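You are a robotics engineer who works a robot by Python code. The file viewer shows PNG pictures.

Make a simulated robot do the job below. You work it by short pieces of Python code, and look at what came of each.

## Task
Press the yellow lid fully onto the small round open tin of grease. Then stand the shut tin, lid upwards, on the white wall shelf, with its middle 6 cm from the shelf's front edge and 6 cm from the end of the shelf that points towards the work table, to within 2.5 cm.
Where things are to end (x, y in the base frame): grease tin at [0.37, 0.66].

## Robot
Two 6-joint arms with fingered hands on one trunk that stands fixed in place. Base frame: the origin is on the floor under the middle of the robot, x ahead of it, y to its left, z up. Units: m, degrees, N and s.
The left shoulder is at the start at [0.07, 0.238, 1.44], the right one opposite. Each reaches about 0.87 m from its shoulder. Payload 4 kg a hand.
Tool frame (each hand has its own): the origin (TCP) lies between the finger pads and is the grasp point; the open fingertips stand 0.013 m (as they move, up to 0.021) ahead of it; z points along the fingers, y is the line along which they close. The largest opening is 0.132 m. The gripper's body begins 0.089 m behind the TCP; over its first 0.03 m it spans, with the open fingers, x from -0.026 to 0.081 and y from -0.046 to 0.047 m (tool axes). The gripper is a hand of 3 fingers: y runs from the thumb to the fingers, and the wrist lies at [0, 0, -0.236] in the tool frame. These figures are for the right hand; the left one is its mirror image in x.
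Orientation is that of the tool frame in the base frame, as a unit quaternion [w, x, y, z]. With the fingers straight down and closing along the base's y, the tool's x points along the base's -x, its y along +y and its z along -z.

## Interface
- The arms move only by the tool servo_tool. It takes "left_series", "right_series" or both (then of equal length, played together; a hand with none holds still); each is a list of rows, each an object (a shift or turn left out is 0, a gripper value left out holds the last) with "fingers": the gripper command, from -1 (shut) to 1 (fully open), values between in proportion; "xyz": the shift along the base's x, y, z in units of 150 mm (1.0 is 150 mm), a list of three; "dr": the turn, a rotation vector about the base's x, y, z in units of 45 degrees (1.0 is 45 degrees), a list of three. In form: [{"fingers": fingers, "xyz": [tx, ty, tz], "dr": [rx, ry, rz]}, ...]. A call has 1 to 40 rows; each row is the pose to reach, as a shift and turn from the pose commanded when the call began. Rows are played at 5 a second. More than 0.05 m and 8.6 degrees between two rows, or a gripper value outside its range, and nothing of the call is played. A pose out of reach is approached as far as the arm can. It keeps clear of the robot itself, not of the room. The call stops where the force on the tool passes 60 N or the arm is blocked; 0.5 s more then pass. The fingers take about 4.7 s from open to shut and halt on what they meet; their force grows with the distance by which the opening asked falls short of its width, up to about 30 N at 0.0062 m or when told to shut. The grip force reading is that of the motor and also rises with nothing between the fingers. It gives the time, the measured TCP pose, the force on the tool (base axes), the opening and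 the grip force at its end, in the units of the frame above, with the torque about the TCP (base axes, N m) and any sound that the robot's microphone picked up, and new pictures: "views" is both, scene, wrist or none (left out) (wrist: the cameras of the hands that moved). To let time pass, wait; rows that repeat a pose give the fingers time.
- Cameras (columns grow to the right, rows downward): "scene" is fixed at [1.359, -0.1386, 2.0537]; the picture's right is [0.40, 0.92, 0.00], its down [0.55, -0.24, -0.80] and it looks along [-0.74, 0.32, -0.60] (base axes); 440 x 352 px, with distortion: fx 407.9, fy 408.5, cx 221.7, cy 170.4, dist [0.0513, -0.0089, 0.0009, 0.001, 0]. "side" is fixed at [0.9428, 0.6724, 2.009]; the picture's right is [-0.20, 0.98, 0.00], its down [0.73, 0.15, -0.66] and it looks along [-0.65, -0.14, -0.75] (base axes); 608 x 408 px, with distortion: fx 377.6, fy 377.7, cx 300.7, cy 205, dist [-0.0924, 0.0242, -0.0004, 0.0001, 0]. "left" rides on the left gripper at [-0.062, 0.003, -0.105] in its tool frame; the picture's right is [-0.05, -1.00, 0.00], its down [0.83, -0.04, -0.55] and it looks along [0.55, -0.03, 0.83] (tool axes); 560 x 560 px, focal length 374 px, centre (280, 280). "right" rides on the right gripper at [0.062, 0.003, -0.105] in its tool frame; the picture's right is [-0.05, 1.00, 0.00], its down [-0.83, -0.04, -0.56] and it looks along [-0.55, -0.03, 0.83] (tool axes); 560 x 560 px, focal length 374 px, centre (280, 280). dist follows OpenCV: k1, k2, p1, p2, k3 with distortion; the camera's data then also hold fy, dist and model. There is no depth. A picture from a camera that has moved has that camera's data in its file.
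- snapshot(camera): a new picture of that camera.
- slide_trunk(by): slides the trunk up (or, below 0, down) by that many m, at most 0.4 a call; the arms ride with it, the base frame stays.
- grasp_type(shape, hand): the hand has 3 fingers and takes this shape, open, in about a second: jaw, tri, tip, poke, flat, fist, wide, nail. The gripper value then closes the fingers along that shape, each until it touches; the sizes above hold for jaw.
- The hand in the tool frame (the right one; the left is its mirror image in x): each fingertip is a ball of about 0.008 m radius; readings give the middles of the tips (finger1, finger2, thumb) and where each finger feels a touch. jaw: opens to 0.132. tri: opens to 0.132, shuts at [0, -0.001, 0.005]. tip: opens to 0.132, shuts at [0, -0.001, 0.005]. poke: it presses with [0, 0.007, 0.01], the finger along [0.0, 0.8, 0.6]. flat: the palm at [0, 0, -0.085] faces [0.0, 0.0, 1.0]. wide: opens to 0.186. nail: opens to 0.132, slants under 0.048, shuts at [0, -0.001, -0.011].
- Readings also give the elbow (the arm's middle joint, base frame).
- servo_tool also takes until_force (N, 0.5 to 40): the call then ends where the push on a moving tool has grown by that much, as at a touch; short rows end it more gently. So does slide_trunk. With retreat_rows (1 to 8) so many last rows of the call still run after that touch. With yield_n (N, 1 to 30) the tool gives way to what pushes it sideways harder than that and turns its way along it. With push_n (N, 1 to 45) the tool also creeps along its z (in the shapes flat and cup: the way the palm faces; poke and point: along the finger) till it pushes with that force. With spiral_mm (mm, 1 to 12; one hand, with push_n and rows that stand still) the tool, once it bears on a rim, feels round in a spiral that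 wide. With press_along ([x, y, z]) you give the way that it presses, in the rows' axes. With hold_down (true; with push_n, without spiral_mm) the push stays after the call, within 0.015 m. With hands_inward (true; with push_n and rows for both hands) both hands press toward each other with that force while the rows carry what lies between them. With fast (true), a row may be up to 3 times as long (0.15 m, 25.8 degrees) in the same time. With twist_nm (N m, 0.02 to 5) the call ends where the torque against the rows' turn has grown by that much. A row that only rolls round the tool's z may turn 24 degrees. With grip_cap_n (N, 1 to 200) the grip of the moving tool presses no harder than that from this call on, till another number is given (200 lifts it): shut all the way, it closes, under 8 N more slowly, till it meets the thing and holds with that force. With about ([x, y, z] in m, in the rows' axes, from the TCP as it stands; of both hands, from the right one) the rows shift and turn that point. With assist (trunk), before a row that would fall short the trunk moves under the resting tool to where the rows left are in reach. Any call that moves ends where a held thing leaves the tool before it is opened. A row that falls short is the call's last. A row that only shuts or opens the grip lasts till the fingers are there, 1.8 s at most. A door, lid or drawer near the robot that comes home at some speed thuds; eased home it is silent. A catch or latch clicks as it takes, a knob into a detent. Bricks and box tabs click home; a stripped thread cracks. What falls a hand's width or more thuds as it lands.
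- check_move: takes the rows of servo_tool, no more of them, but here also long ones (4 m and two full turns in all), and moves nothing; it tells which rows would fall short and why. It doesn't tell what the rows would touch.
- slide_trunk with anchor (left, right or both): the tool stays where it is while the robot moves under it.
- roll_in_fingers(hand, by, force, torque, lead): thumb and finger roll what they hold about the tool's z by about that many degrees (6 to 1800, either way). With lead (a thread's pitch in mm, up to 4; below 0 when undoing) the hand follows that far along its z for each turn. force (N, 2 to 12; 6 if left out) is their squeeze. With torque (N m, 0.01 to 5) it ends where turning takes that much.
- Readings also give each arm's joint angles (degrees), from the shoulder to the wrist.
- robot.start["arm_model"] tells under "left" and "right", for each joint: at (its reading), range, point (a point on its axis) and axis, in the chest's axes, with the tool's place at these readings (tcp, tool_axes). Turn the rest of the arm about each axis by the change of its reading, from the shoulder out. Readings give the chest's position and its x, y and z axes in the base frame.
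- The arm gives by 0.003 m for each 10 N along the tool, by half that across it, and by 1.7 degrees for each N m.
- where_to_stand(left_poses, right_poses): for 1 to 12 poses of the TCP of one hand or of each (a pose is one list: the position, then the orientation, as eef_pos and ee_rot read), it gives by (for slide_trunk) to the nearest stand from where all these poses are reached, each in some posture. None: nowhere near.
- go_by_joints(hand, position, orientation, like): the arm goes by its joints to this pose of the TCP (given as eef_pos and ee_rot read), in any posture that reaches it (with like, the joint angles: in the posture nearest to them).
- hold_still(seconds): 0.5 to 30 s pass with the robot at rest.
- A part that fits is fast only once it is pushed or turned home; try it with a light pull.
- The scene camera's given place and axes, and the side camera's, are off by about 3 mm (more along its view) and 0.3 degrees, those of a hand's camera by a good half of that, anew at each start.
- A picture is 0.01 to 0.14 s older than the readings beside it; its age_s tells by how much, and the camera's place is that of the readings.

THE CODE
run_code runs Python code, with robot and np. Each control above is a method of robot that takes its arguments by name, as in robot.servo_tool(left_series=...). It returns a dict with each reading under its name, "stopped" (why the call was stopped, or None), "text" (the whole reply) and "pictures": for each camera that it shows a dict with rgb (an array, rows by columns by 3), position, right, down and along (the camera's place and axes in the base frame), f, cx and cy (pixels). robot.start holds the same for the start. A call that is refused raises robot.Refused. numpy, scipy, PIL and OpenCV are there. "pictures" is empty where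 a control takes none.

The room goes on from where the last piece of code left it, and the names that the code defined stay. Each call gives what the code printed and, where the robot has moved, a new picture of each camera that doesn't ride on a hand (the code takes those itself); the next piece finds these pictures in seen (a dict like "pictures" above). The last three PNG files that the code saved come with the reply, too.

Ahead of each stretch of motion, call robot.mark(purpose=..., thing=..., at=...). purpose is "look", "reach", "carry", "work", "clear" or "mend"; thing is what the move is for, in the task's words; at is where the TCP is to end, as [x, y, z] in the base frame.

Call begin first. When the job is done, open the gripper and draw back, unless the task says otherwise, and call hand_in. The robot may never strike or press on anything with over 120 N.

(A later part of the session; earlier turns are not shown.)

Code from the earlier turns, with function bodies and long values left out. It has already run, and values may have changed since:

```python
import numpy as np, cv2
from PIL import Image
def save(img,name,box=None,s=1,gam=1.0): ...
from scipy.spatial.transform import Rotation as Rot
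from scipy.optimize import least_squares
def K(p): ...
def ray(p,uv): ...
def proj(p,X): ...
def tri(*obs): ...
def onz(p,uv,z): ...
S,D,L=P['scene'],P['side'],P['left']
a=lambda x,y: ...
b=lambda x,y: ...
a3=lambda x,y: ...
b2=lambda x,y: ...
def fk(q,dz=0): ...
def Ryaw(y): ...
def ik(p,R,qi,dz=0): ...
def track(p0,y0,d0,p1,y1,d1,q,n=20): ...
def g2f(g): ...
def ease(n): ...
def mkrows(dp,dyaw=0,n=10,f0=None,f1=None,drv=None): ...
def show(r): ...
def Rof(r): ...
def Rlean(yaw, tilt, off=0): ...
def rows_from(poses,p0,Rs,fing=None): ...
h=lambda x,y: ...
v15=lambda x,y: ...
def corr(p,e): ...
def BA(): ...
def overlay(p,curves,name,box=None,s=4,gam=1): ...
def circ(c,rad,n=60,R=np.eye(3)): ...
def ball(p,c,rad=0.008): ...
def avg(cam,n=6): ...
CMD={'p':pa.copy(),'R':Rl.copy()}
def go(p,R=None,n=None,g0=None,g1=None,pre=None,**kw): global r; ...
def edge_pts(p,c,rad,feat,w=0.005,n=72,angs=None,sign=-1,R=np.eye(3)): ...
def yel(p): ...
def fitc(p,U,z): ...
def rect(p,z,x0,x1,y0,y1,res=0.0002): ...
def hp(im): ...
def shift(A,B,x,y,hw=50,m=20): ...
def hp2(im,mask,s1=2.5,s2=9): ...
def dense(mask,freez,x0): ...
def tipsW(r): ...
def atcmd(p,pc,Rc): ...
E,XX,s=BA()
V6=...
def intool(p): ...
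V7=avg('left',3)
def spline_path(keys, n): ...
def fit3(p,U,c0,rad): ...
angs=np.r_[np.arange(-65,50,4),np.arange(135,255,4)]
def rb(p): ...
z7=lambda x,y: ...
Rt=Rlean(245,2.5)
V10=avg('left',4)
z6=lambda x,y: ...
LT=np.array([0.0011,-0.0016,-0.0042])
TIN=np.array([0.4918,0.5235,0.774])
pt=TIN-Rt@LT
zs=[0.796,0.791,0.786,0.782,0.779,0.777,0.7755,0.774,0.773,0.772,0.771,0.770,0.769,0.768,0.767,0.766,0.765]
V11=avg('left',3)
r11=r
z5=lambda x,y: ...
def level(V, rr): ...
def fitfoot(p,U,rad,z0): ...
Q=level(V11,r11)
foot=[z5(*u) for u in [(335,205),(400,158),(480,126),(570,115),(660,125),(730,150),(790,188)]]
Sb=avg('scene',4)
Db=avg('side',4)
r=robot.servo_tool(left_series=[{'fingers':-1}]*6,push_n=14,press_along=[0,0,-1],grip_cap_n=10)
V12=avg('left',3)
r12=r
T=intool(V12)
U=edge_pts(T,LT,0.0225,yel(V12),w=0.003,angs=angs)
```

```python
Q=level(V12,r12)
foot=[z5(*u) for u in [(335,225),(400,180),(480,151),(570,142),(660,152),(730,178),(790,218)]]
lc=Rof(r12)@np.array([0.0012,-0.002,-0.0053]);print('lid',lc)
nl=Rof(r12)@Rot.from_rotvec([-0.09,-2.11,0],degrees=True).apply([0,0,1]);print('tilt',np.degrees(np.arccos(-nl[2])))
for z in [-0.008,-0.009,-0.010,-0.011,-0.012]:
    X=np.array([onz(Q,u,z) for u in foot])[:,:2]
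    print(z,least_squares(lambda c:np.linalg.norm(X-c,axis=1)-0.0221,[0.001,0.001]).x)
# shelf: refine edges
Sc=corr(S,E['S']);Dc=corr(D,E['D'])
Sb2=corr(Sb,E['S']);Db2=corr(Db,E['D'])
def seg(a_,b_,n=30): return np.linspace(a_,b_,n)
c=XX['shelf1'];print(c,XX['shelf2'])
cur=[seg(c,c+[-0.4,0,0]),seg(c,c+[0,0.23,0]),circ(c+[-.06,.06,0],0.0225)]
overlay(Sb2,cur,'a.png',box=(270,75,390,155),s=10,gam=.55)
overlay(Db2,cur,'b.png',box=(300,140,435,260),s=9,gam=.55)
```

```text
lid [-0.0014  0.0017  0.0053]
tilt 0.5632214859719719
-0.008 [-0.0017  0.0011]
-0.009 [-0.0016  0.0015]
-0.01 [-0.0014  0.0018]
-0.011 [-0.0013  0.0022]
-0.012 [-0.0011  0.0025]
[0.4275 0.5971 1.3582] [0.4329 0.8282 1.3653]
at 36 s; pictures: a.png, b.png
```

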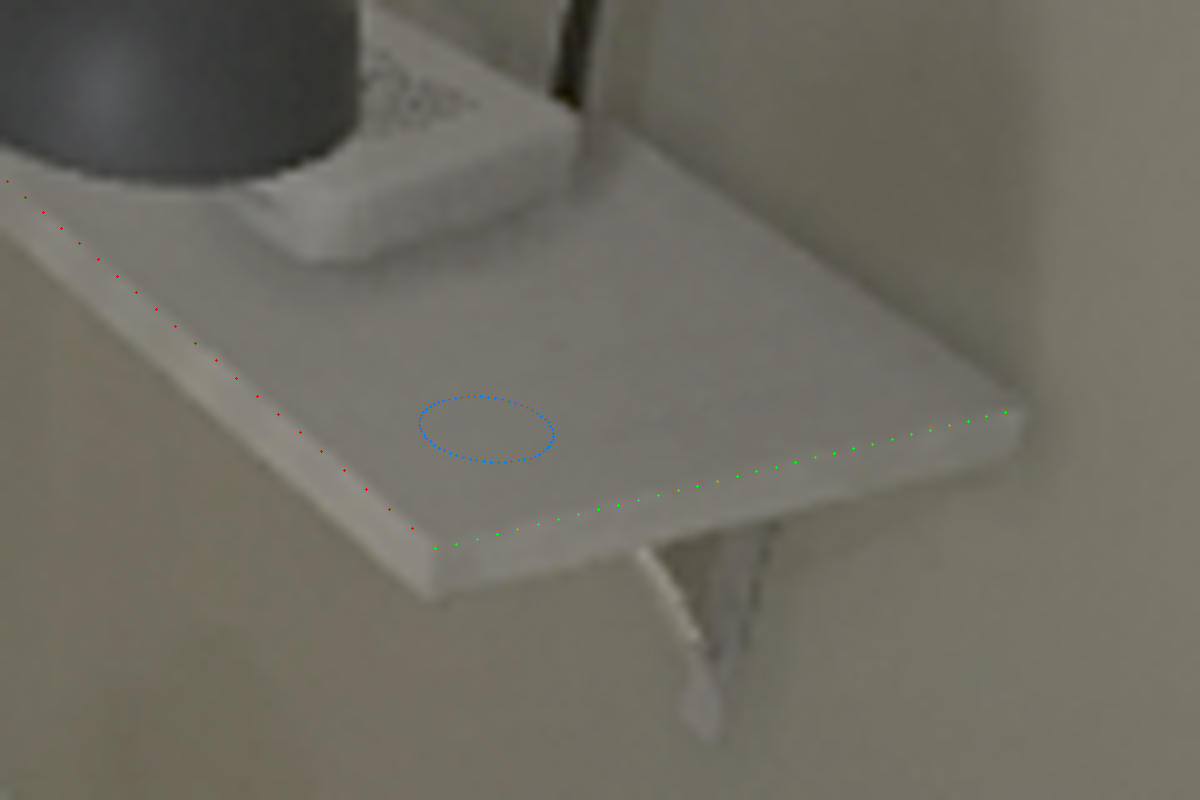

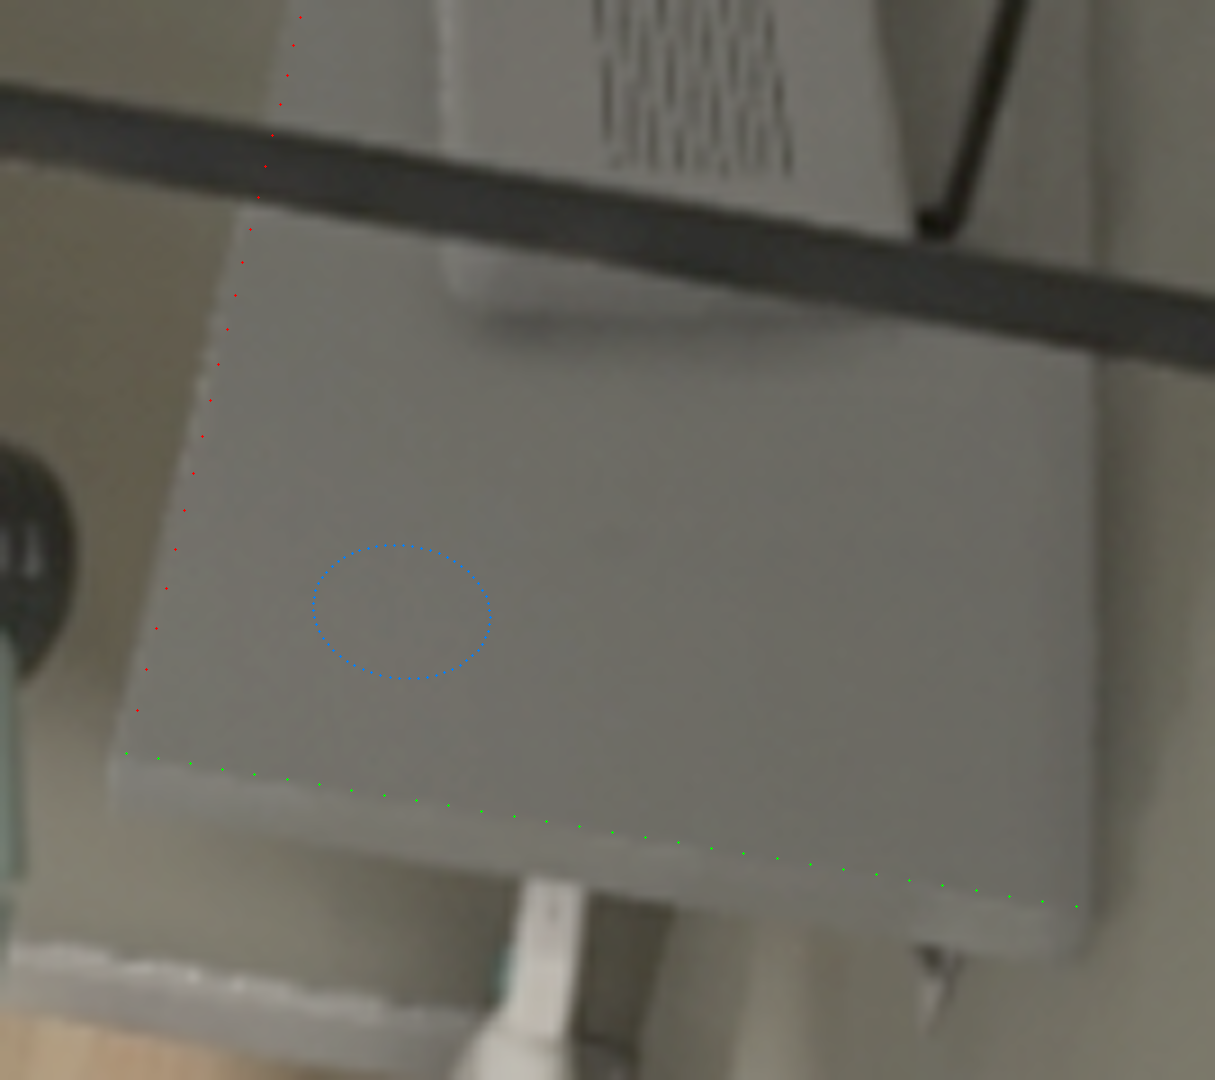

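```python
robot.mark(purpose='work',thing='yellow lid',at=[float(pt[0]),float(pt[1]),0.779])
CMD['p'][2]=0.767
go(CMD['p']+[0,0,0.012],n=3)
V13=avg('left',3);r13=r
T=intool(V13);U=edge_pts(T,LT,0.0225,yel(V13),w=0.003,angs=angs);print(fit3(T,U,LT,0.0225))
save(V13['rgb'],'b.png',box=(170,160,400,340),s=5,gam=.6)
```

```text
time_s: 36.6
left_eef_pos: [0.4891, 0.5204, 0.7752]
left_ee_rot: [-0.01, 0.843, 0.537, 0.017]
left_wrist_force: [0.2, 0.4, -0.2]
left_wrist_torque: [0.01, 0.0, -0.03]
left_finger_gap: 0.0352
left_grip_force: 5.0
left_shape: nail
left_fingertips: [[-0.0122, 0.0257, -0.0112], [0.0117, 0.025, -0.0112], [0.0001, -0.0296, -0.0129]]
left_touch: [[-0.0079, 0.0192, -0.0054], [0.0083, 0.0212, -0.0047], [0.0026, -0.0234, -0.004]]
left_joint angles: [-37.1, 129.6, 0.0, 88.9, -52.3, 52.3, 155.5]
left_elbow: [0.2149, 0.4848, 1.1845]
left joints allow a turn about the tool's z of: [320.0, -10.0]
trunk travel left (down, up): [-0.486, 0.454]
chest position: [0.0039, 0.0016, 1.0401]
(array([ 0.0013, -0.002 , -0.0037]), array([-1.4506, -2.357 ]), np.float64(0.061))
at 37 s; pictures: scene, side, b.png
```

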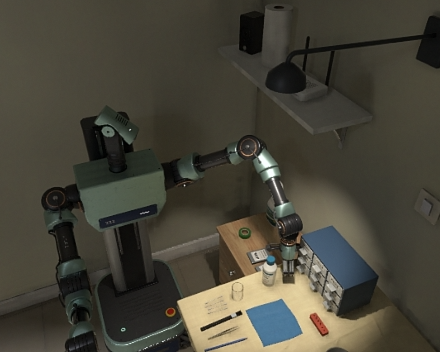

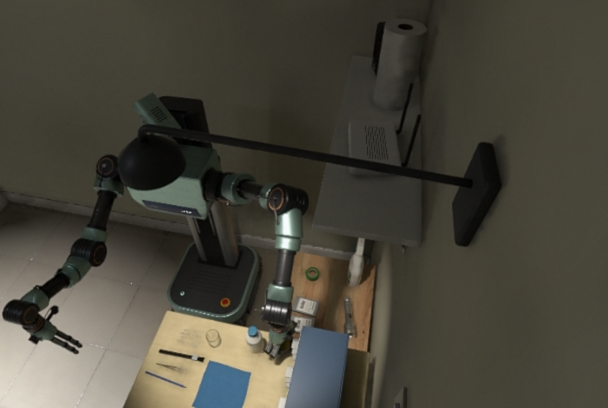

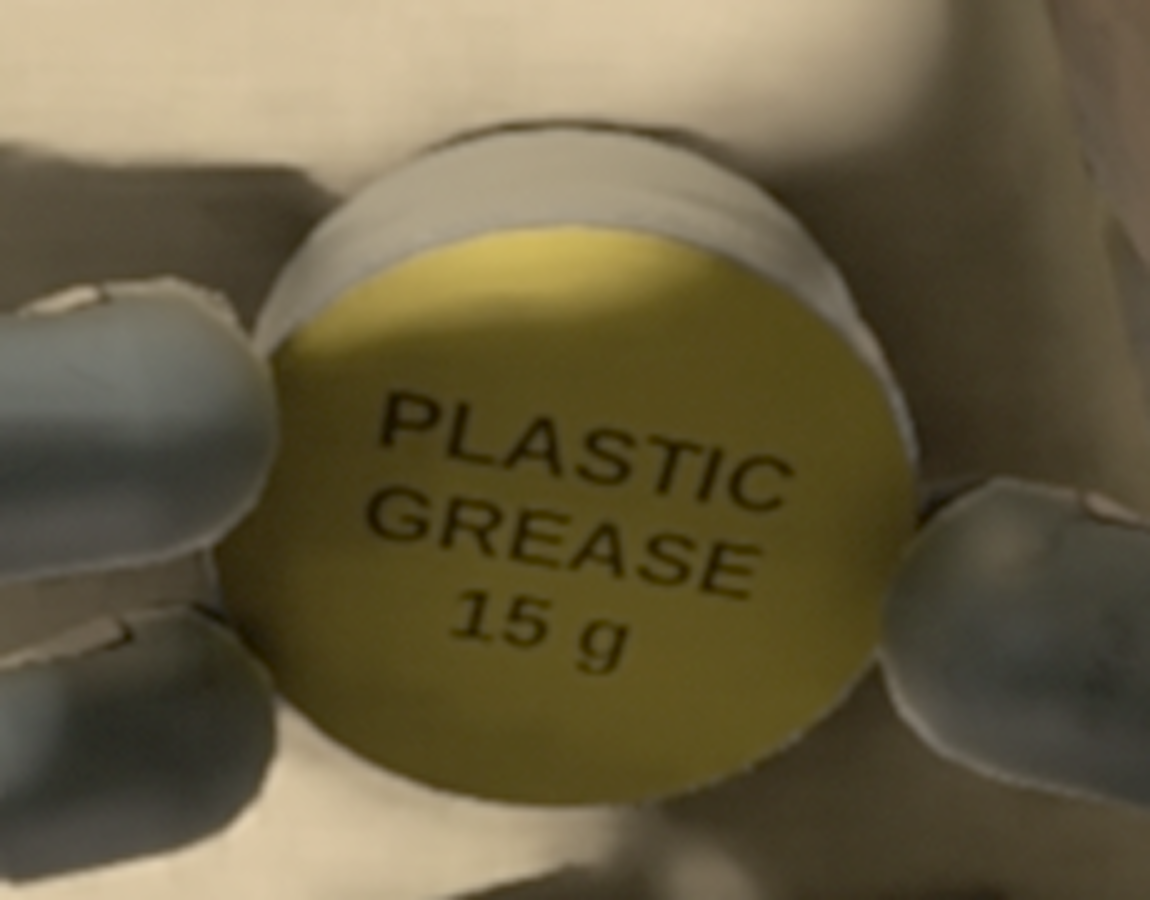

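```python
CMD['p'][2]=0.775
p_=CMD['p'].copy();yd=Rt[:,1].copy();yd[2]=0;xd=Rt[:,0].copy();xd[2]=0
pg2=p_-yd*0.003+xd*0.001;pg2[2]=0.7585
robot.mark(purpose='reach',thing='grease tin',at=[float(x) for x in pg2])
poses=[(p_+[0,0,-0.002],Rt),(p_+[0,0,-0.0035],Rt),(p_+[0,0,-0.0035],Rt),(np.r_[pg2[:2],0.7705],Rt)]
rows=rows_from(poses,CMD['p'],CMD['R'],[-1,-1,g2f(0.0495),g2f(0.0495)])
r=robot.servo_tool(left_series=rows);show(r);CMD['p']=poses[-1][0]
V14=avg('left',3);r14=r
T=intool(V14);c0=[0,0.001,-0.0045];U=edge_pts(T,c0,0.0225,yel(V14),w=0.003,angs=angs);print(fit3(T,U,c0,0.0225))
save(V14['rgb'],'b.png',box=(150,160,400,340),s=5,gam=.6)
```

```text
time_s: 38.3
left_eef_pos: [0.4874, 0.5247, 0.7708]
left_ee_rot: [-0.009, 0.843, 0.538, 0.017]
left_wrist_force: [-0.3, -0.5, -0.1]
left_wrist_torque: [-0.01, 0.0, -0.01]
left_finger_gap: 0.0498
left_grip_force: 0.0
left_shape: nail
left_fingertips: [[-0.0118, 0.0323, -0.0093], [0.0126, 0.0337, -0.0106], [-0.0007, -0.0335, -0.0109]]
left_joint angles: [-37.4, 128.9, 0.0, 88.9, -52.9, 52.1, 155.5]
left_elbow: [0.2142, 0.4865, 1.1814]
left joints allow a turn about the tool's z of: [320.0, -10.0]
trunk travel left (down, up): [-0.486, 0.454]
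chest position: [0.0038, 0.0017, 1.0402]
(array([-0.0006,  0.0012, -0.0049]), array([-0.2448, -1.9491]), np.float64(0.063))
at 38 s; pictures: scene, side, b.png
```

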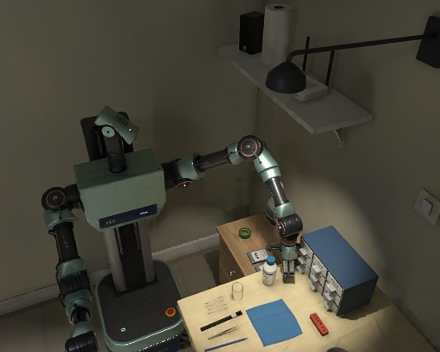

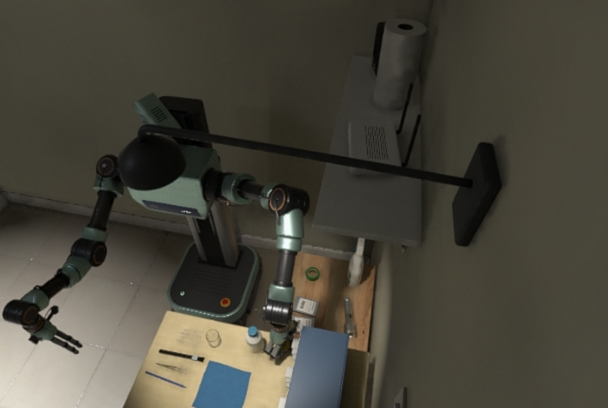

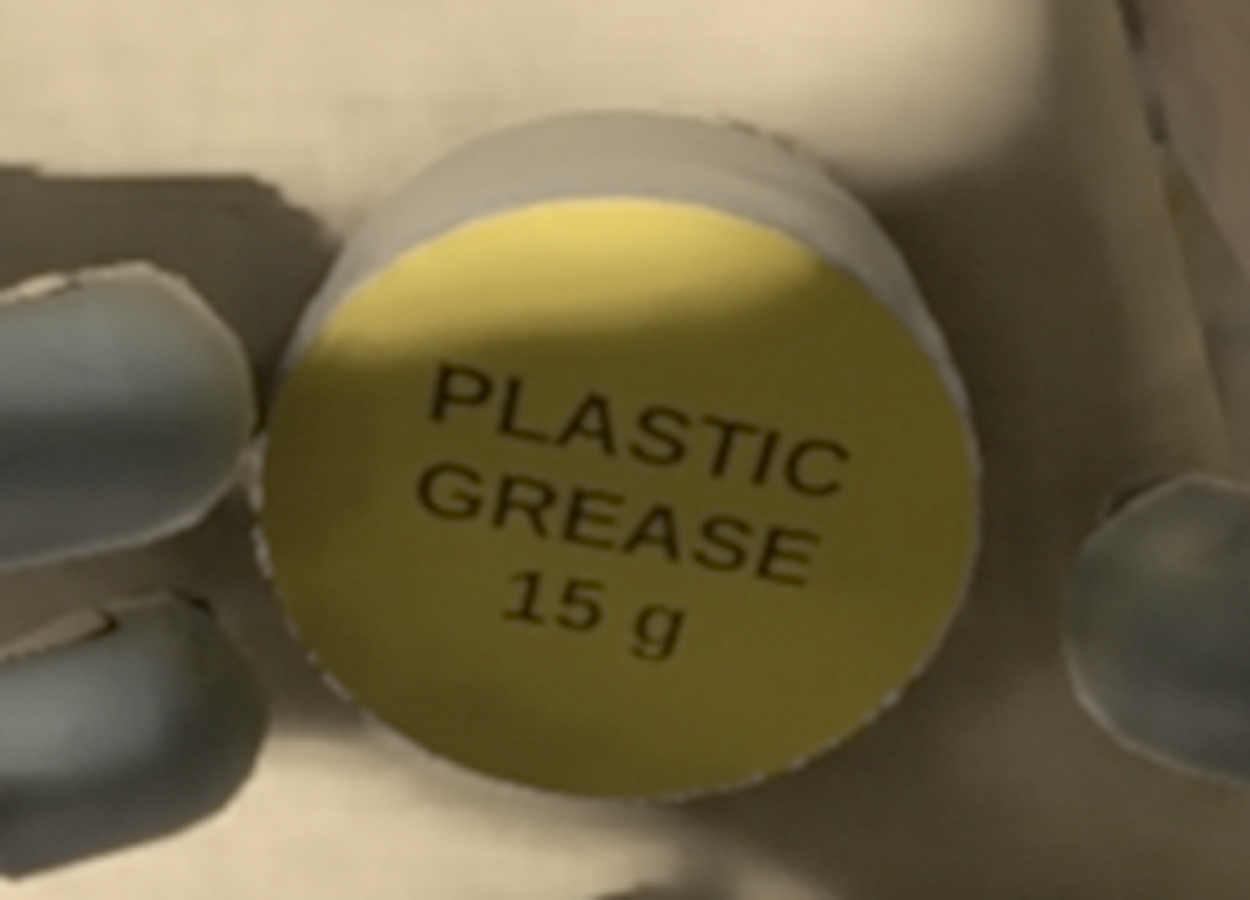

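```python
pg2=CMD['p']+yd*0.0008-xd*0.0005;pg2[2]=0.7598
robot.mark(purpose='reach',thing='grease tin',at=[float(x) for x in pg2])
poses=[(CMD['p']+(pg2-CMD['p'])*s_,Rt) for s_ in [.35,.75,1,1,1,1]]
rows=rows_from(poses,CMD['p'],CMD['R'],[g2f(0.0495)]*3+[-1]*3)
r=robot.servo_tool(left_series=rows,grip_cap_n=12);show(r);CMD['p']=pg2.copy()
V15=avg('left',2);r15=r
T=intool(V15);c0=[0,0.0,-0.0155];U=edge_pts(T,c0,0.0225,yel(V15),w=0.003,angs=angs);print(fit3(T,U,c0,0.0225))
save(V15['rgb'],'b.png',box=(150,160,400,360),s=4,gam=.6)
# plan the carry
lv=Rot.from_matrix(Rt@Ryaw(245).T).as_rotvec(degrees=True)
keys=[(0,*pg2,245,lv[0],lv[1]),(2,pg2[0]-0.003,pg2[1]-0.002,0.80,245,lv[0],lv[1]),(7,0.445,0.51,0.92,245,lv[0],lv[1]),(14,0.37,0.48,1.075,245,lv[0],lv[1])]
poses=spline_path(keys,14);rows=rows_from(poses,CMD['p'],CMD['R'])
print(robot.check_move(left_series=rows)['text'])
UP=0.33
print(robot.check_move(left_series=rows_from(poses+[(np.array([0.37,0.657,1.39-UP]),Rt),(np.array([0.37,0.657,1.35-UP]),Rt)],CMD['p'],CMD['R']))['text'])
q=np.array(r['left_joint angles'])
for p,R in poses[::3]+poses[-1:]:
    q,e=ik(p,R,q,-0.4);print(p,q.round(0),fk(q,-.4)[2][3])
for p in [[0.37,0.55,1.40],[0.37,0.657,1.39],[0.37,0.657,1.36],[0.37,0.657,1.42]]:
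    q,e=ik(np.array(p),Rt,q,UP-0.4);print(p,q.round(0),fk(q,UP-.4)[2][3:6].tolist())
```

```text
time_s: 40.8
left_eef_pos: [0.4887, 0.5237, 0.7609]
left_ee_rot: [-0.01, 0.843, 0.537, 0.017]
left_wrist_force: [-0.3, -0.1, 0.6]
left_mean force: [0.09, -0.14, -0.55]
left_wrist_torque: [-0.02, 0.01, 0.01]
left_finger_gap: 0.0374
left_grip_force: 9.8
left_shape: nail
left_fingertips: [[-0.0122, 0.0273, -0.0115], [0.0118, 0.0264, -0.0112], [0.0, -0.0267, -0.0122]]
left_touch: [[-0.0099, 0.0212, -0.0126], [0.0076, 0.0211, -0.0118], [0.0003, -0.0207, -0.0134]]
left_joint angles: [-39.3, 129.6, 0.0, 88.5, -52.2, 50.4, 155.3]
left_elbow: [0.221, 0.4846, 1.1813]
left joints allow a turn about the tool's z of: [320.0, -10.0]
trunk travel left (down, up): [-0.486, 0.454]
chest position: [0.004, 0.0016, 1.0402]
(array([-0.0003, -0.0004, -0.0163]), array([ 0.8277, -1.7529]), np.float64(0.058))
every row is in reach
left fingertips at the last pose, as now bent (base frame): [[0.387, 0.457, 1.086], [0.396, 0.479, 1.087], [0.343, 0.491, 1.088]]
every row is in reach
left fingertips at the last pose, as now bent (base frame): [[0.387, 0.634, 1.031], [0.396, 0.656, 1.032], [0.343, 0.668, 1.033]]
[0.491  0.5232 0.7659] [-40. 131.   0.  87. -51.  51. 154.] [0.2274 0.4807 1.1812]
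[0.4824 0.5195 0.8269] [-29. 129.   0.  90. -54.  60. 157.] [0.1934 0.4882 1.2004]
[0.445 0.51  0.92 ] [ -9. 124.   0.  96. -60.  76. 161.] [0.1284 0.5049 1.21  ]
[0.4062 0.4958 1.0063] [  4. 125.   0.  98. -57.  89. 162.] [0.0856 0.4994 1.227 ]
[0.3738 0.4817 1.0683] [ 12. 130.   0.  98. -51.  96. 161.] [0.0576 0.4824 1.2488]
[0.37  0.48  1.075] [ 12. 131.   0.  98. -50.  96. 161.] [0.0546 0.48   1.2515]
[0.37, 0.55, 1.4] [ 12. 123.   0.  88. -59. 102. 153.] [[0.0631006677171161, 0.5054937592612517, 1.5486868168424683], [0.15683539291556992, 0.5336965960226395, 1.587440159734462], [0.36557132787089114, 0.5406347435600743, 1.6360753172527112]]
[0.37, 0.657, 1.39] [  2. 121.   0.  66. -64. 102. 133.] [[0.09350436632636111, 0.5133125567422852, 1.5349296230077023], [0.1718858564076369, 0.5722299640666628, 1.5732505287192802], [0.36556614379531877, 0.6476075505732414, 1.6260746279945488]]
[0.37, 0.657, 1.36] [  6. 115.   0.  71. -70. 102. 137.] [[0.0854855328656363, 0.527724398930203, 1.5092308120663906], [0.16757012942144026, 0.5834363209228528, 1.5444687670729977], [0.3655662739902985, 0.6476123615448345, 1.5960748241836278]]
[0.37, 0.657, 1.42] [ -1. 126.   0.  60. -59. 104. 130.] [[0.10470054504727512, 0.49856186259100993, 1.5555946381868482], [0.1782991302978823, 0.5605868446361433, 1.5982509174602777], [0.3655665272116661, 0.6476013626447867, 1.6560748747654515]]
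at 41 s; pictures: scene, side, b.png
```

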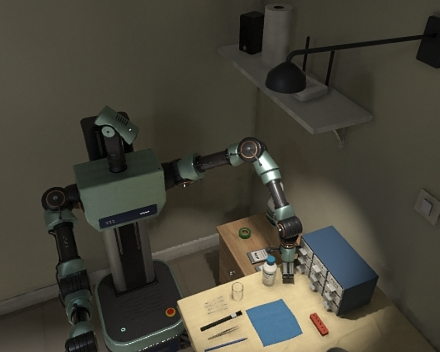

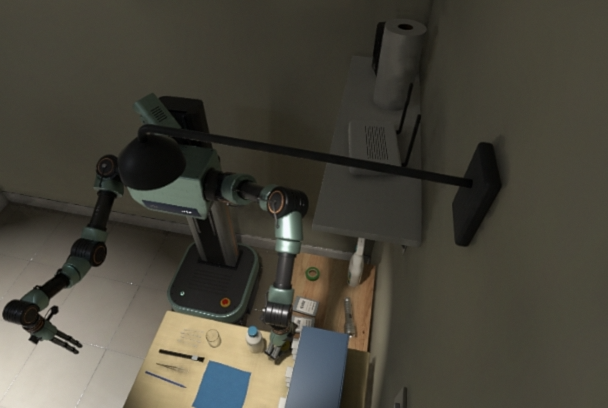

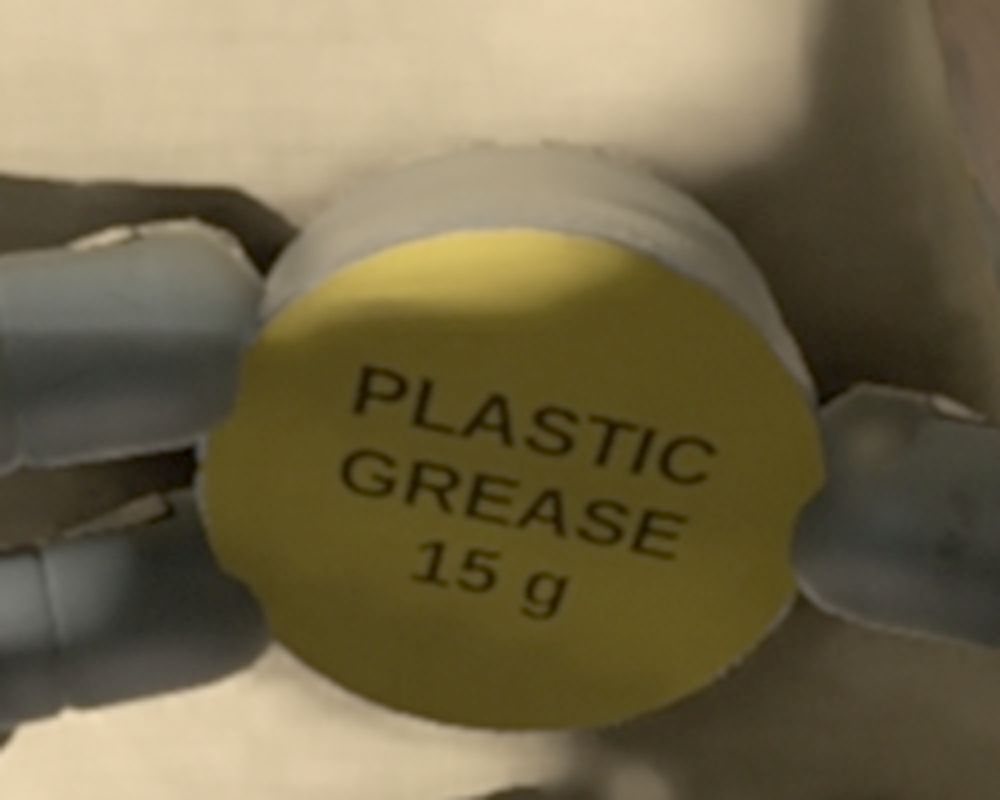

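```python
keys[-1]=(14,0.37,0.47,1.075,245,lv[0],lv[1])
poses=spline_path(keys,14);rows=rows_from(poses,CMD['p'],CMD['R'])
t=robot.check_move(left_series=rows)['text'];assert t.startswith('every'),t
robot.mark(purpose='carry',thing='grease tin',at=[0.37,0.657,1.361])
r=robot.servo_tool(left_series=rows);show(r);CMD['p'],CMD['R']=poses[-1]
if not r['stopped'] and r['left_finger_gap']>0.033:
    r=robot.slide_trunk(by=UP);show(r);CMD['p']=CMD['p']+[0,0,UP]
V16=avg('left',3);r16=r;W16=atcmd(V16,CMD['p'],CMD['R']);print(CMD['p'],V16['position'],W16['position'])
overlay(corr(W16,E['H']),cur,'a.png',s=2,gam=.6)
```

```text
time_s: 44.0
left_eef_pos: [0.3664, 0.4687, 1.0758]
left_ee_rot: [-0.01, 0.843, 0.537, 0.017]
left_wrist_force: [0.4, -1.2, -0.3]
left_wrist_torque: [-0.05, -0.01, 0.02]
left_finger_gap: 0.0369
left_grip_force: 12.1
left_shape: nail
left_fingertips: [[-0.0121, 0.0255, -0.0114], [0.0118, 0.0264, -0.0112], [0.0, -0.0267, -0.0122]]
left_touch: [[-0.0102, 0.0214, -0.012], [0.008, 0.0209, -0.0108], [0.0002, -0.0207, -0.0138]]
left_joint angles: [13.9, 131.3, 0.0, 99.8, -49.5, 96.4, 162.2]
left_elbow: [0.0484, 0.4795, 1.2517]
left joints allow a turn about the tool's z of: [330.0, -10.0]
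trunk travel left (down, up): [-0.486, 0.454]
chest position: [0.0026, 0.001, 1.0401]
time_s: 48.4
left_eef_pos: [0.3659, 0.4712, 1.4047]
left_ee_rot: [-0.01, 0.843, 0.537, 0.017]
left_wrist_force: [-0.6, 0.7, 0.2]
left_wrist_torque: [0.01, -0.01, 0.02]
left_finger_gap: 0.0364
left_grip_force: 11.5
left_shape: nail
left_fingertips: [[-0.0121, 0.0255, -0.0114], [0.0118, 0.0264, -0.0112], [0.0, -0.0267, -0.0122]]
left_touch: [[-0.0104, 0.021, -0.0104], [0.0085, 0.0207, -0.0121], [0.0002, -0.0211, -0.0125]]
left_joint angles: [13.9, 131.2, 0.0, 99.9, -49.6, 96.3, 162.3]
left_elbow: [0.0503, 0.477, 1.5811]
trunk travel left (down, up): [-0.816, 0.124]
chest position: [0.0026, 0.0019, 1.3707]
[0.37  0.47  1.405] [0.3426 0.4098 1.5073] [0.3446 0.4084 1.5072]
at 48 s; pictures: scene, side, a.png
```

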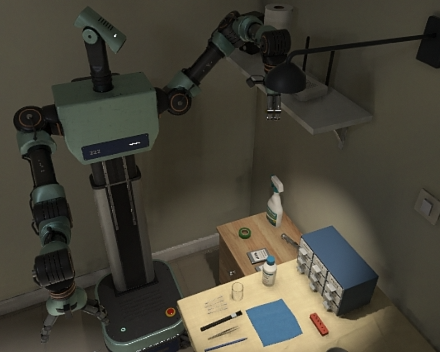

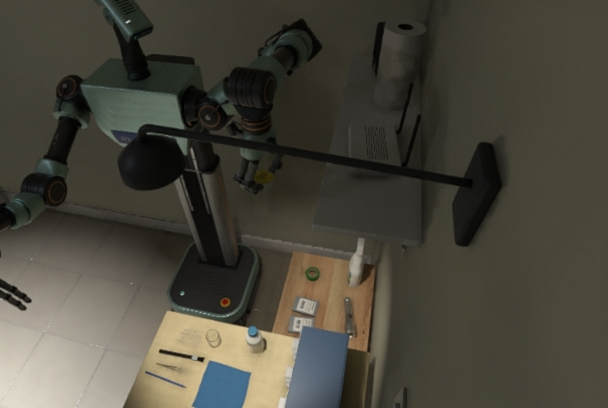

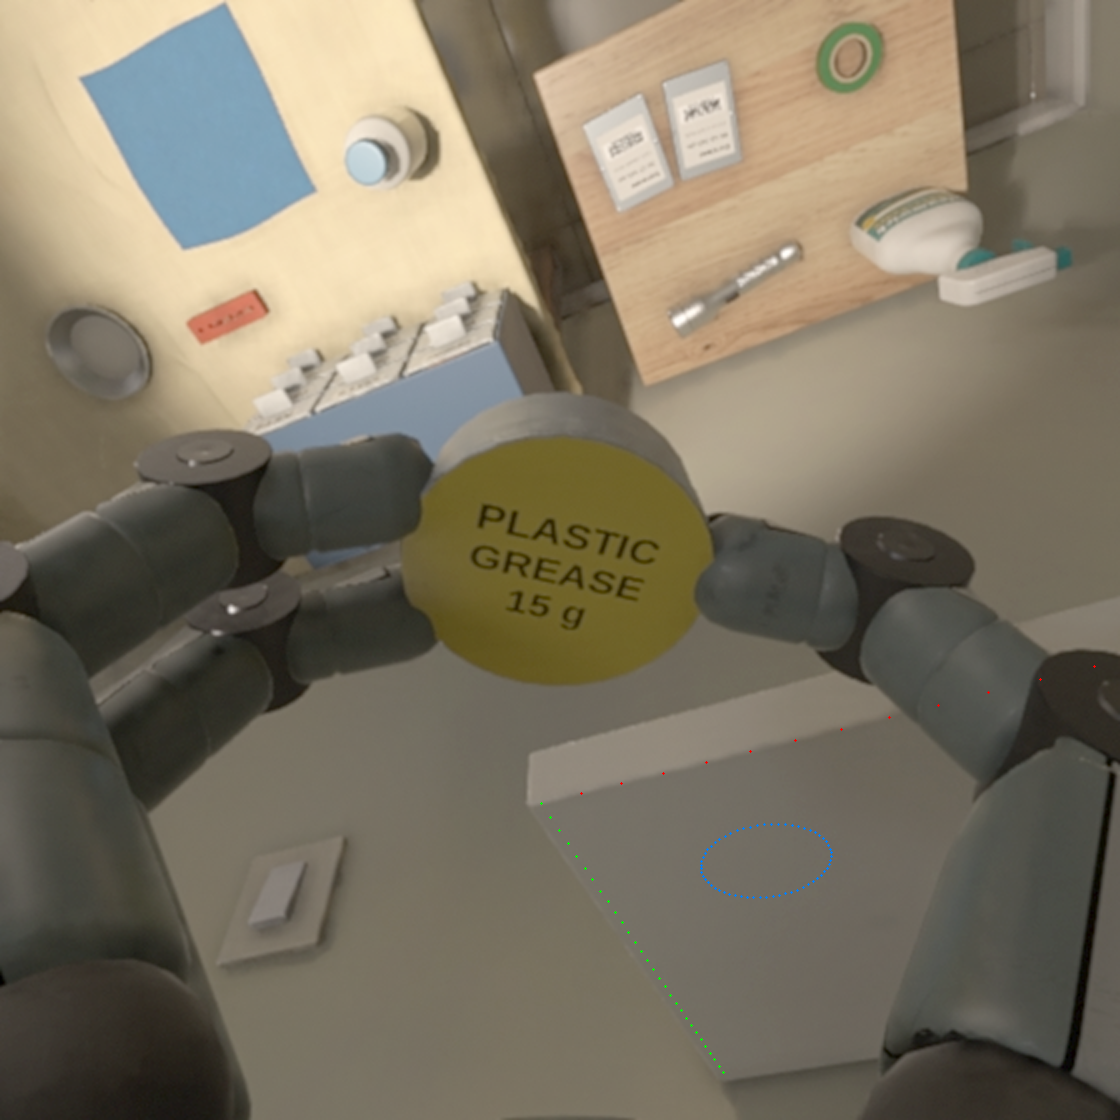

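```python
print('corner',tri((corr(W16,E['H']),h(528,803)),(Sc,(270+43.5,75+55.2)),(Dc,(300+112/9,140+757/9))))
tg=np.array([0.372,0.658,1.371])
keys=[(0,*CMD['p'],245,lv[0],lv[1]),(6,0.371,0.60,1.403,245,lv[0],lv[1]),(8.5,0.372,0.652,1.388,245,lv[0],lv[1]),(10,*tg,245,lv[0],lv[1])]
poses=spline_path(keys,11)
robot.mark(purpose='carry',thing='grease tin',at=[0.372,0.658,1.36])
r=robot.servo_tool(left_series=rows_from(poses,CMD['p'],CMD['R']));show(r);CMD['p'],CMD['R']=poses[-1]
if not r['stopped'] and abs(r['left_wrist_force'][2])<2:
    dzs=np.r_[0.003,0.005,np.arange(0.0065,0.022,0.0012)]
    r=robot.servo_tool(left_series=[{'xyz':[0,0,float(-d/0.15)]} for d in dzs],until_force=2);show(r)
    CMD['p']=np.r_[tg[:2],r['left_eef_pos'][2]]
V17=avg('left',3);r17=r
T=intool(V17);c0=[0,0.0,-0.016];U=edge_pts(T,c0,0.0225,yel(V17),w=0.003,angs=angs);print(fit3(T,U,c0,0.0225))
overlay(corr(V17,E['H']),cur,'a.png',s=2,gam=.6)
```

```text
corner (array([0.4307, 0.5939, 1.3596]), [0.0003, 0.0002, 0.0002])
time_s: 51.8
left_eef_pos: [0.3691, 0.6562, 1.3714]
left_ee_rot: [-0.01, 0.843, 0.537, 0.017]
left_wrist_force: [-0.1, -0.2, -0.1]
left_wrist_torque: [-0.02, 0.02, -0.02]
left_finger_gap: 0.0364
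left_grip_force: 12.3
left_shape: nail
left_fingertips: [[-0.0121, 0.0255, -0.0114], [0.0118, 0.0264, -0.0112], [0.0, -0.0267, -0.0122]]
left_touch: [[-0.0105, 0.0208, -0.0108], [0.0085, 0.0214, -0.0095], [0.0, -0.0215, -0.0127]]
left_joint angles: [6.6, 116.6, 0.0, 69.9, -68.5, 103.3, 136.0]
left_elbow: [0.0824, 0.5234, 1.5146]
left joints allow a turn about the tool's z of: [300.0, -30.0]
trunk travel left (down, up): [-0.816, 0.124]
chest position: [0.003, 0.0022, 1.3703]
time_s: 54.4
left_eef_pos: [0.3691, 0.6576, 1.3598]
left_ee_rot: [-0.01, 0.843, 0.537, 0.017]
left_wrist_force: [-0.3, -0.8, 0.7]
left_wrist_torque: [0.02, 0.02, -0.01]
left_finger_gap: 0.0368
left_grip_force: 12.0
left_shape: nail
left_fingertips: [[-0.0125, 0.0259, -0.0119], [0.0118, 0.0264, -0.0112], [0.0, -0.0267, -0.0122]]
left_touch: [[-0.009, 0.0213, -0.0104], [0.008, 0.0204, -0.01], [0.0001, -0.0208, -0.0128]]
left_joint angles: [8.1, 114.2, 0.0, 71.6, -71.0, 103.4, 137.3]
left_elbow: [0.0833, 0.5275, 1.505]
left joints allow a turn about the tool's z of: [310.0, -30.0]
trunk travel left (down, up): [-0.816, 0.124]
chest position: [0.0028, 0.0019, 1.3703]
stopped in row 10 (left hand): the force on the tool changed by as much as was asked; the commanded pose now lies on the row's line, as far along as the tool got
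(array([-0.0006, -0.001 , -0.0176]), array([ 0.1549, -2.4326]), np.float64(0.049))
at 54 s; pictures: scene, side, a.png
```

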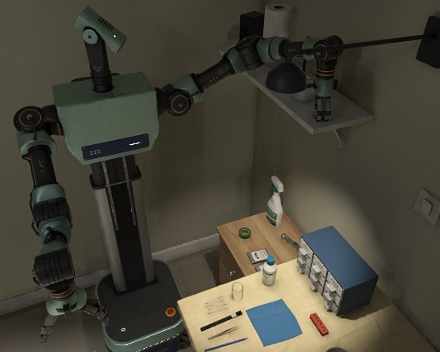

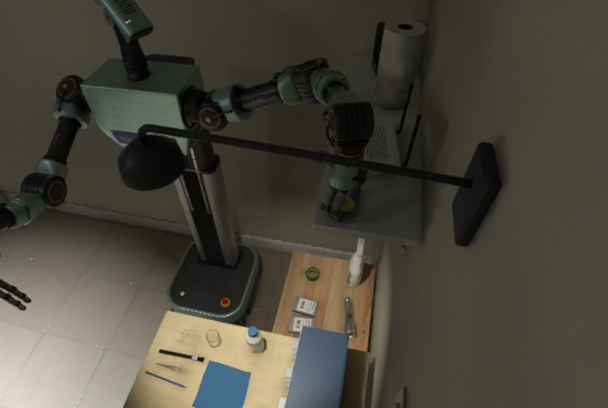

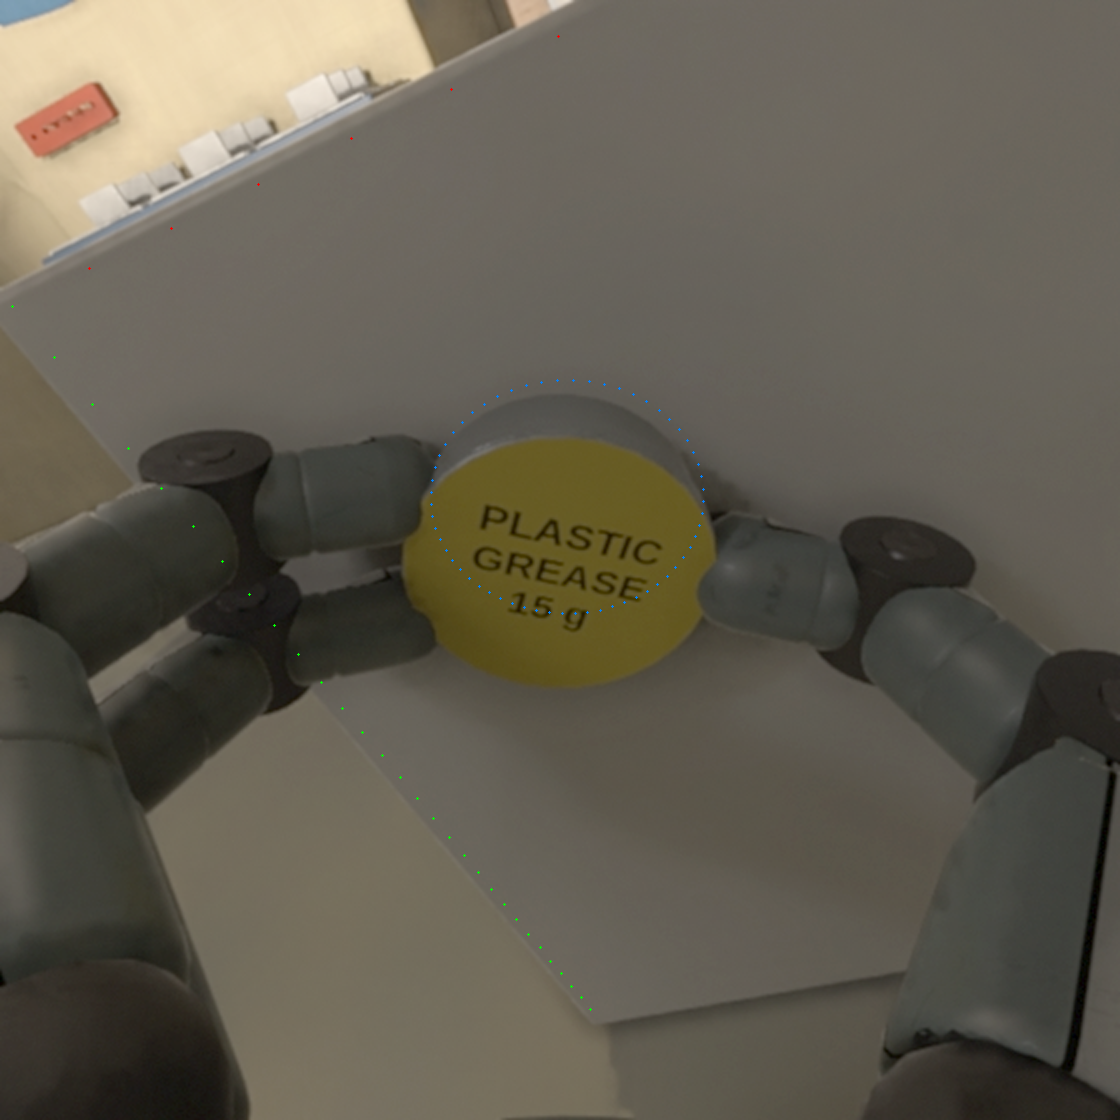

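```python
p_=CMD['p'].copy();pe=np.array([0.366,0.47,1.45])
keys=[(0,*p_,245,lv[0],lv[1]),(2,p_[0],p_[1]-0.001,p_[2]+0.03,245,lv[0],lv[1]),(4.5,0.37,0.62,1.43,245,lv[0],lv[1]),(10,*pe,245,lv[0],lv[1])]
poses=[(p_,Rt)]*2+spline_path(keys,13)
fing=[g2f(0.0495)]*7+[g2f(g) for g in np.linspace(0.056,0.10,8)]
rows=rows_from(poses,CMD['p'],CMD['R'],fing)
t=robot.check_move(left_series=rows)['text'];print(t);print([p.round(3).tolist() for p,_ in poses])
assert t.startswith('every')
robot.mark(purpose='clear',thing='grease tin',at=[float(x) for x in pe])
r=robot.servo_tool(left_series=rows);show(r);CMD['p'],CMD['R']=poses[-1]
V18=avg('left',4);Se=avg('scene',4);De=avg('side',4)
save(V18['rgb'],'a.png',s=2,gam=.6)
Vc=corr(V18,E['H']);u=proj(Vc,[0.37,0.657,1.368])[0].astype(int);print(u)
save(V18['rgb'],'b.png',box=(u[0]-55,u[1]-45,u[0]+55,u[1]+45),s=9,gam=.6)
Image.fromarray(np.hstack([cv2.resize(np.asarray(x['rgb'])[180:408,120:430],None,fx=2.4,fy=2.4,interpolation=cv2.INTER_CUBIC) for x in (D,De)])).save('c.png')
```

```text
every row is in reach
left fingertips at the last pose, as now bent (base frame): [[0.381, 0.447, 1.461], [0.391, 0.469, 1.461], [0.338, 0.48, 1.461]]
[[0.372, 0.658, 1.36], [0.372, 0.658, 1.36], [0.372, 0.658, 1.363], [0.372, 0.658, 1.371], [0.372, 0.657, 1.382], [0.372, 0.654, 1.398], [0.371, 0.639, 1.417], [0.37, 0.62, 1.43], [0.369, 0.6, 1.436], [0.368, 0.577, 1.441], [0.368, 0.55, 1.445], [0.367, 0.52, 1.448], [0.367, 0.496, 1.45], [0.366, 0.479, 1.45], [0.366, 0.47, 1.45]]
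time_s: 58.6
left_eef_pos: [0.3626, 0.4684, 1.4492]
left_ee_rot: [-0.01, 0.843, 0.538, 0.017]
left_wrist_force: [0.3, 0.0, -0.1]
left_wrist_torque: [-0.02, 0.01, 0.02]
left_finger_gap: 0.0987
left_grip_force: 0.0
left_shape: nail
left_fingertips: [[-0.0127, 0.0581, 0.0044], [0.0116, 0.0575, 0.0057], [-0.0004, -0.0591, 0.0033]]
left_joint angles: [12.7, 138.3, 0.0, 93.4, -43.4, 99.0, 157.0]
left_elbow: [0.0489, 0.4501, 1.6098]
left joints allow a turn about the tool's z of: [320.0, -10.0]
trunk travel left (down, up): [-0.816, 0.124]
chest position: [0.0028, 0.0017, 1.3703]
[362 393]
at 59 s; pictures: scene, side, a.png, b.png, c.png
```

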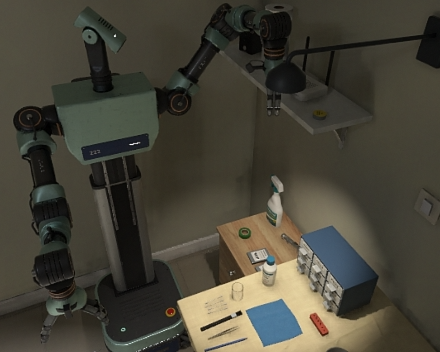

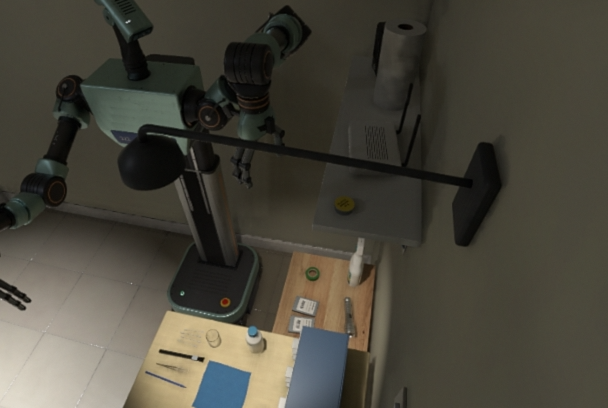

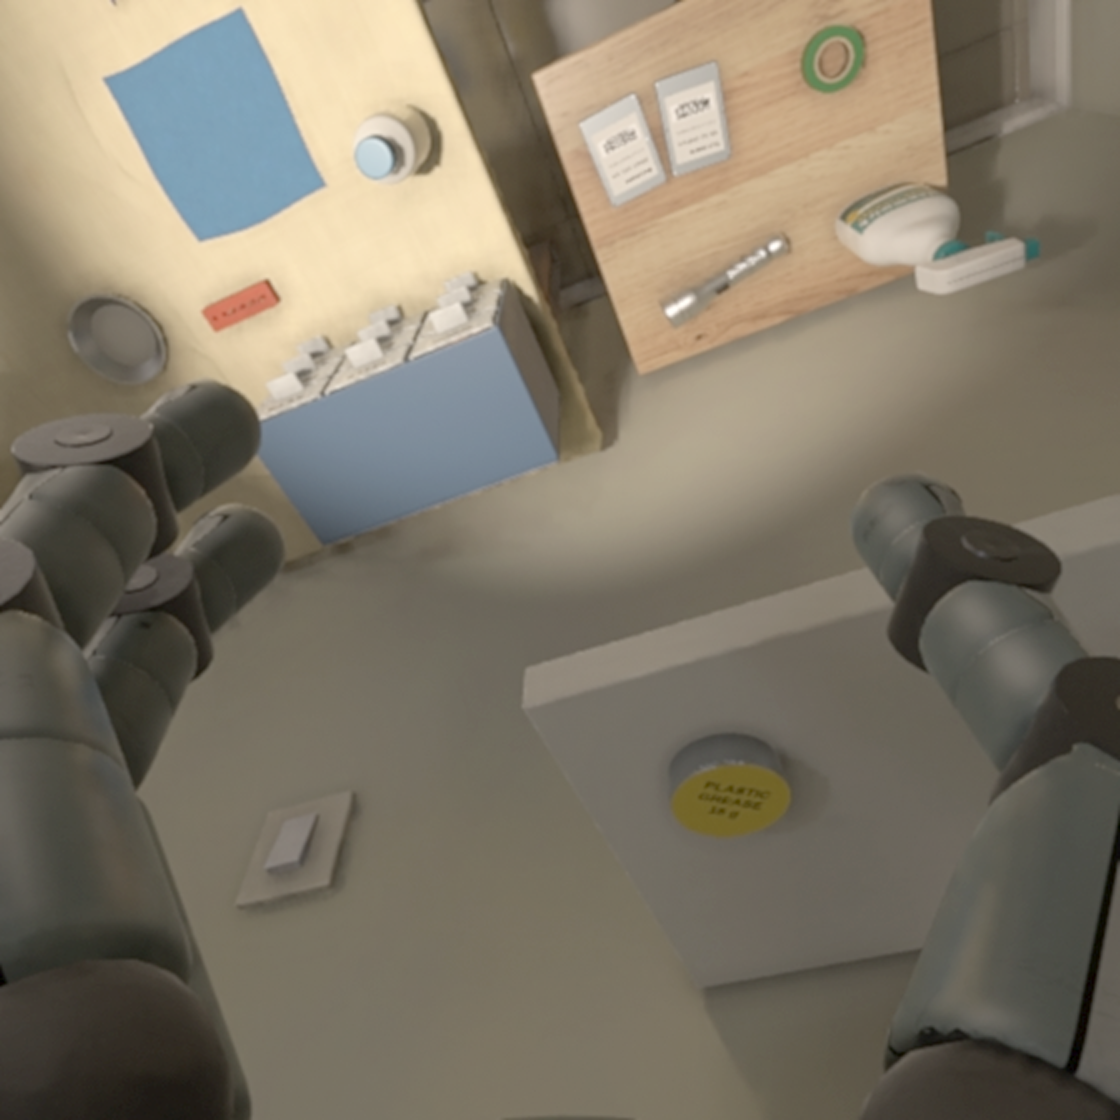

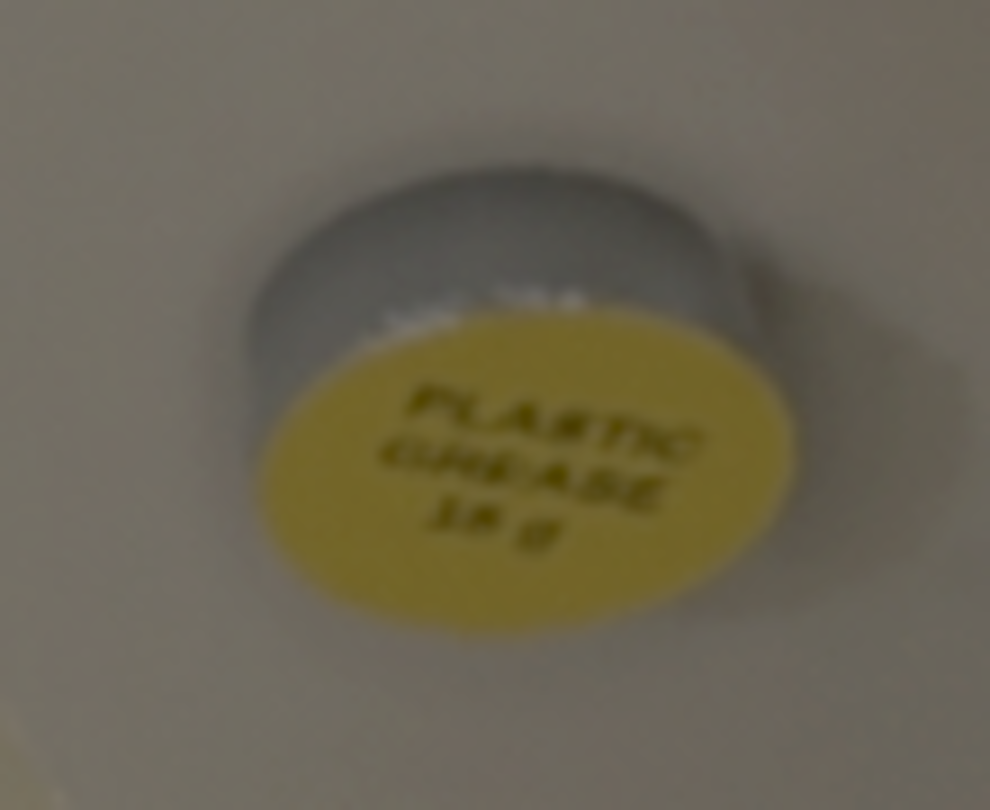

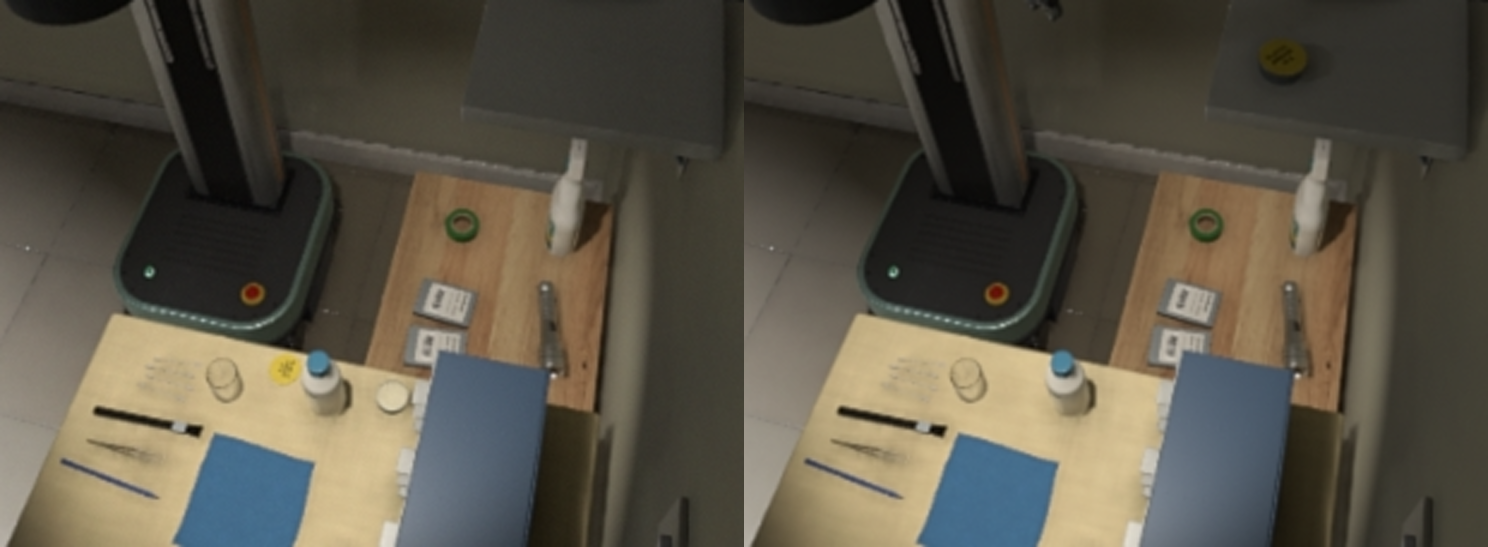

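```python
z9=lambda x,y:(u[0]-55+x/9,u[1]-45+y/9)
cn=onz(Vc,h(524,707),1.36)
ft=fitc(Vc,[z9(*q) for q in [(255,310),(300,245),(380,193),(460,172),(540,166),(630,182),(700,222)]],1.36)[0]
top=tri((Vc,z9(527,472)),(corr(De,E['D']),(120+(1284-744)/2.4,180+57/2.4)))
print('corner',cn,'foot',ft,'from end, front',cn[0]-ft[0],ft[1]-cn[1],'lid',top)
```

```text
corner [0.4285 0.5947 1.36  ] foot [0.3687 0.657  0.0215] from end, front 0.05978100336499581 0.06228315148661623 lid (array([0.3689, 0.657 , 1.3745]), [0.0006, 0.0006])
at 59 s; pictures: none, as the robot has not moved
```

Request:
hand_in()

```text
Handed in.
```

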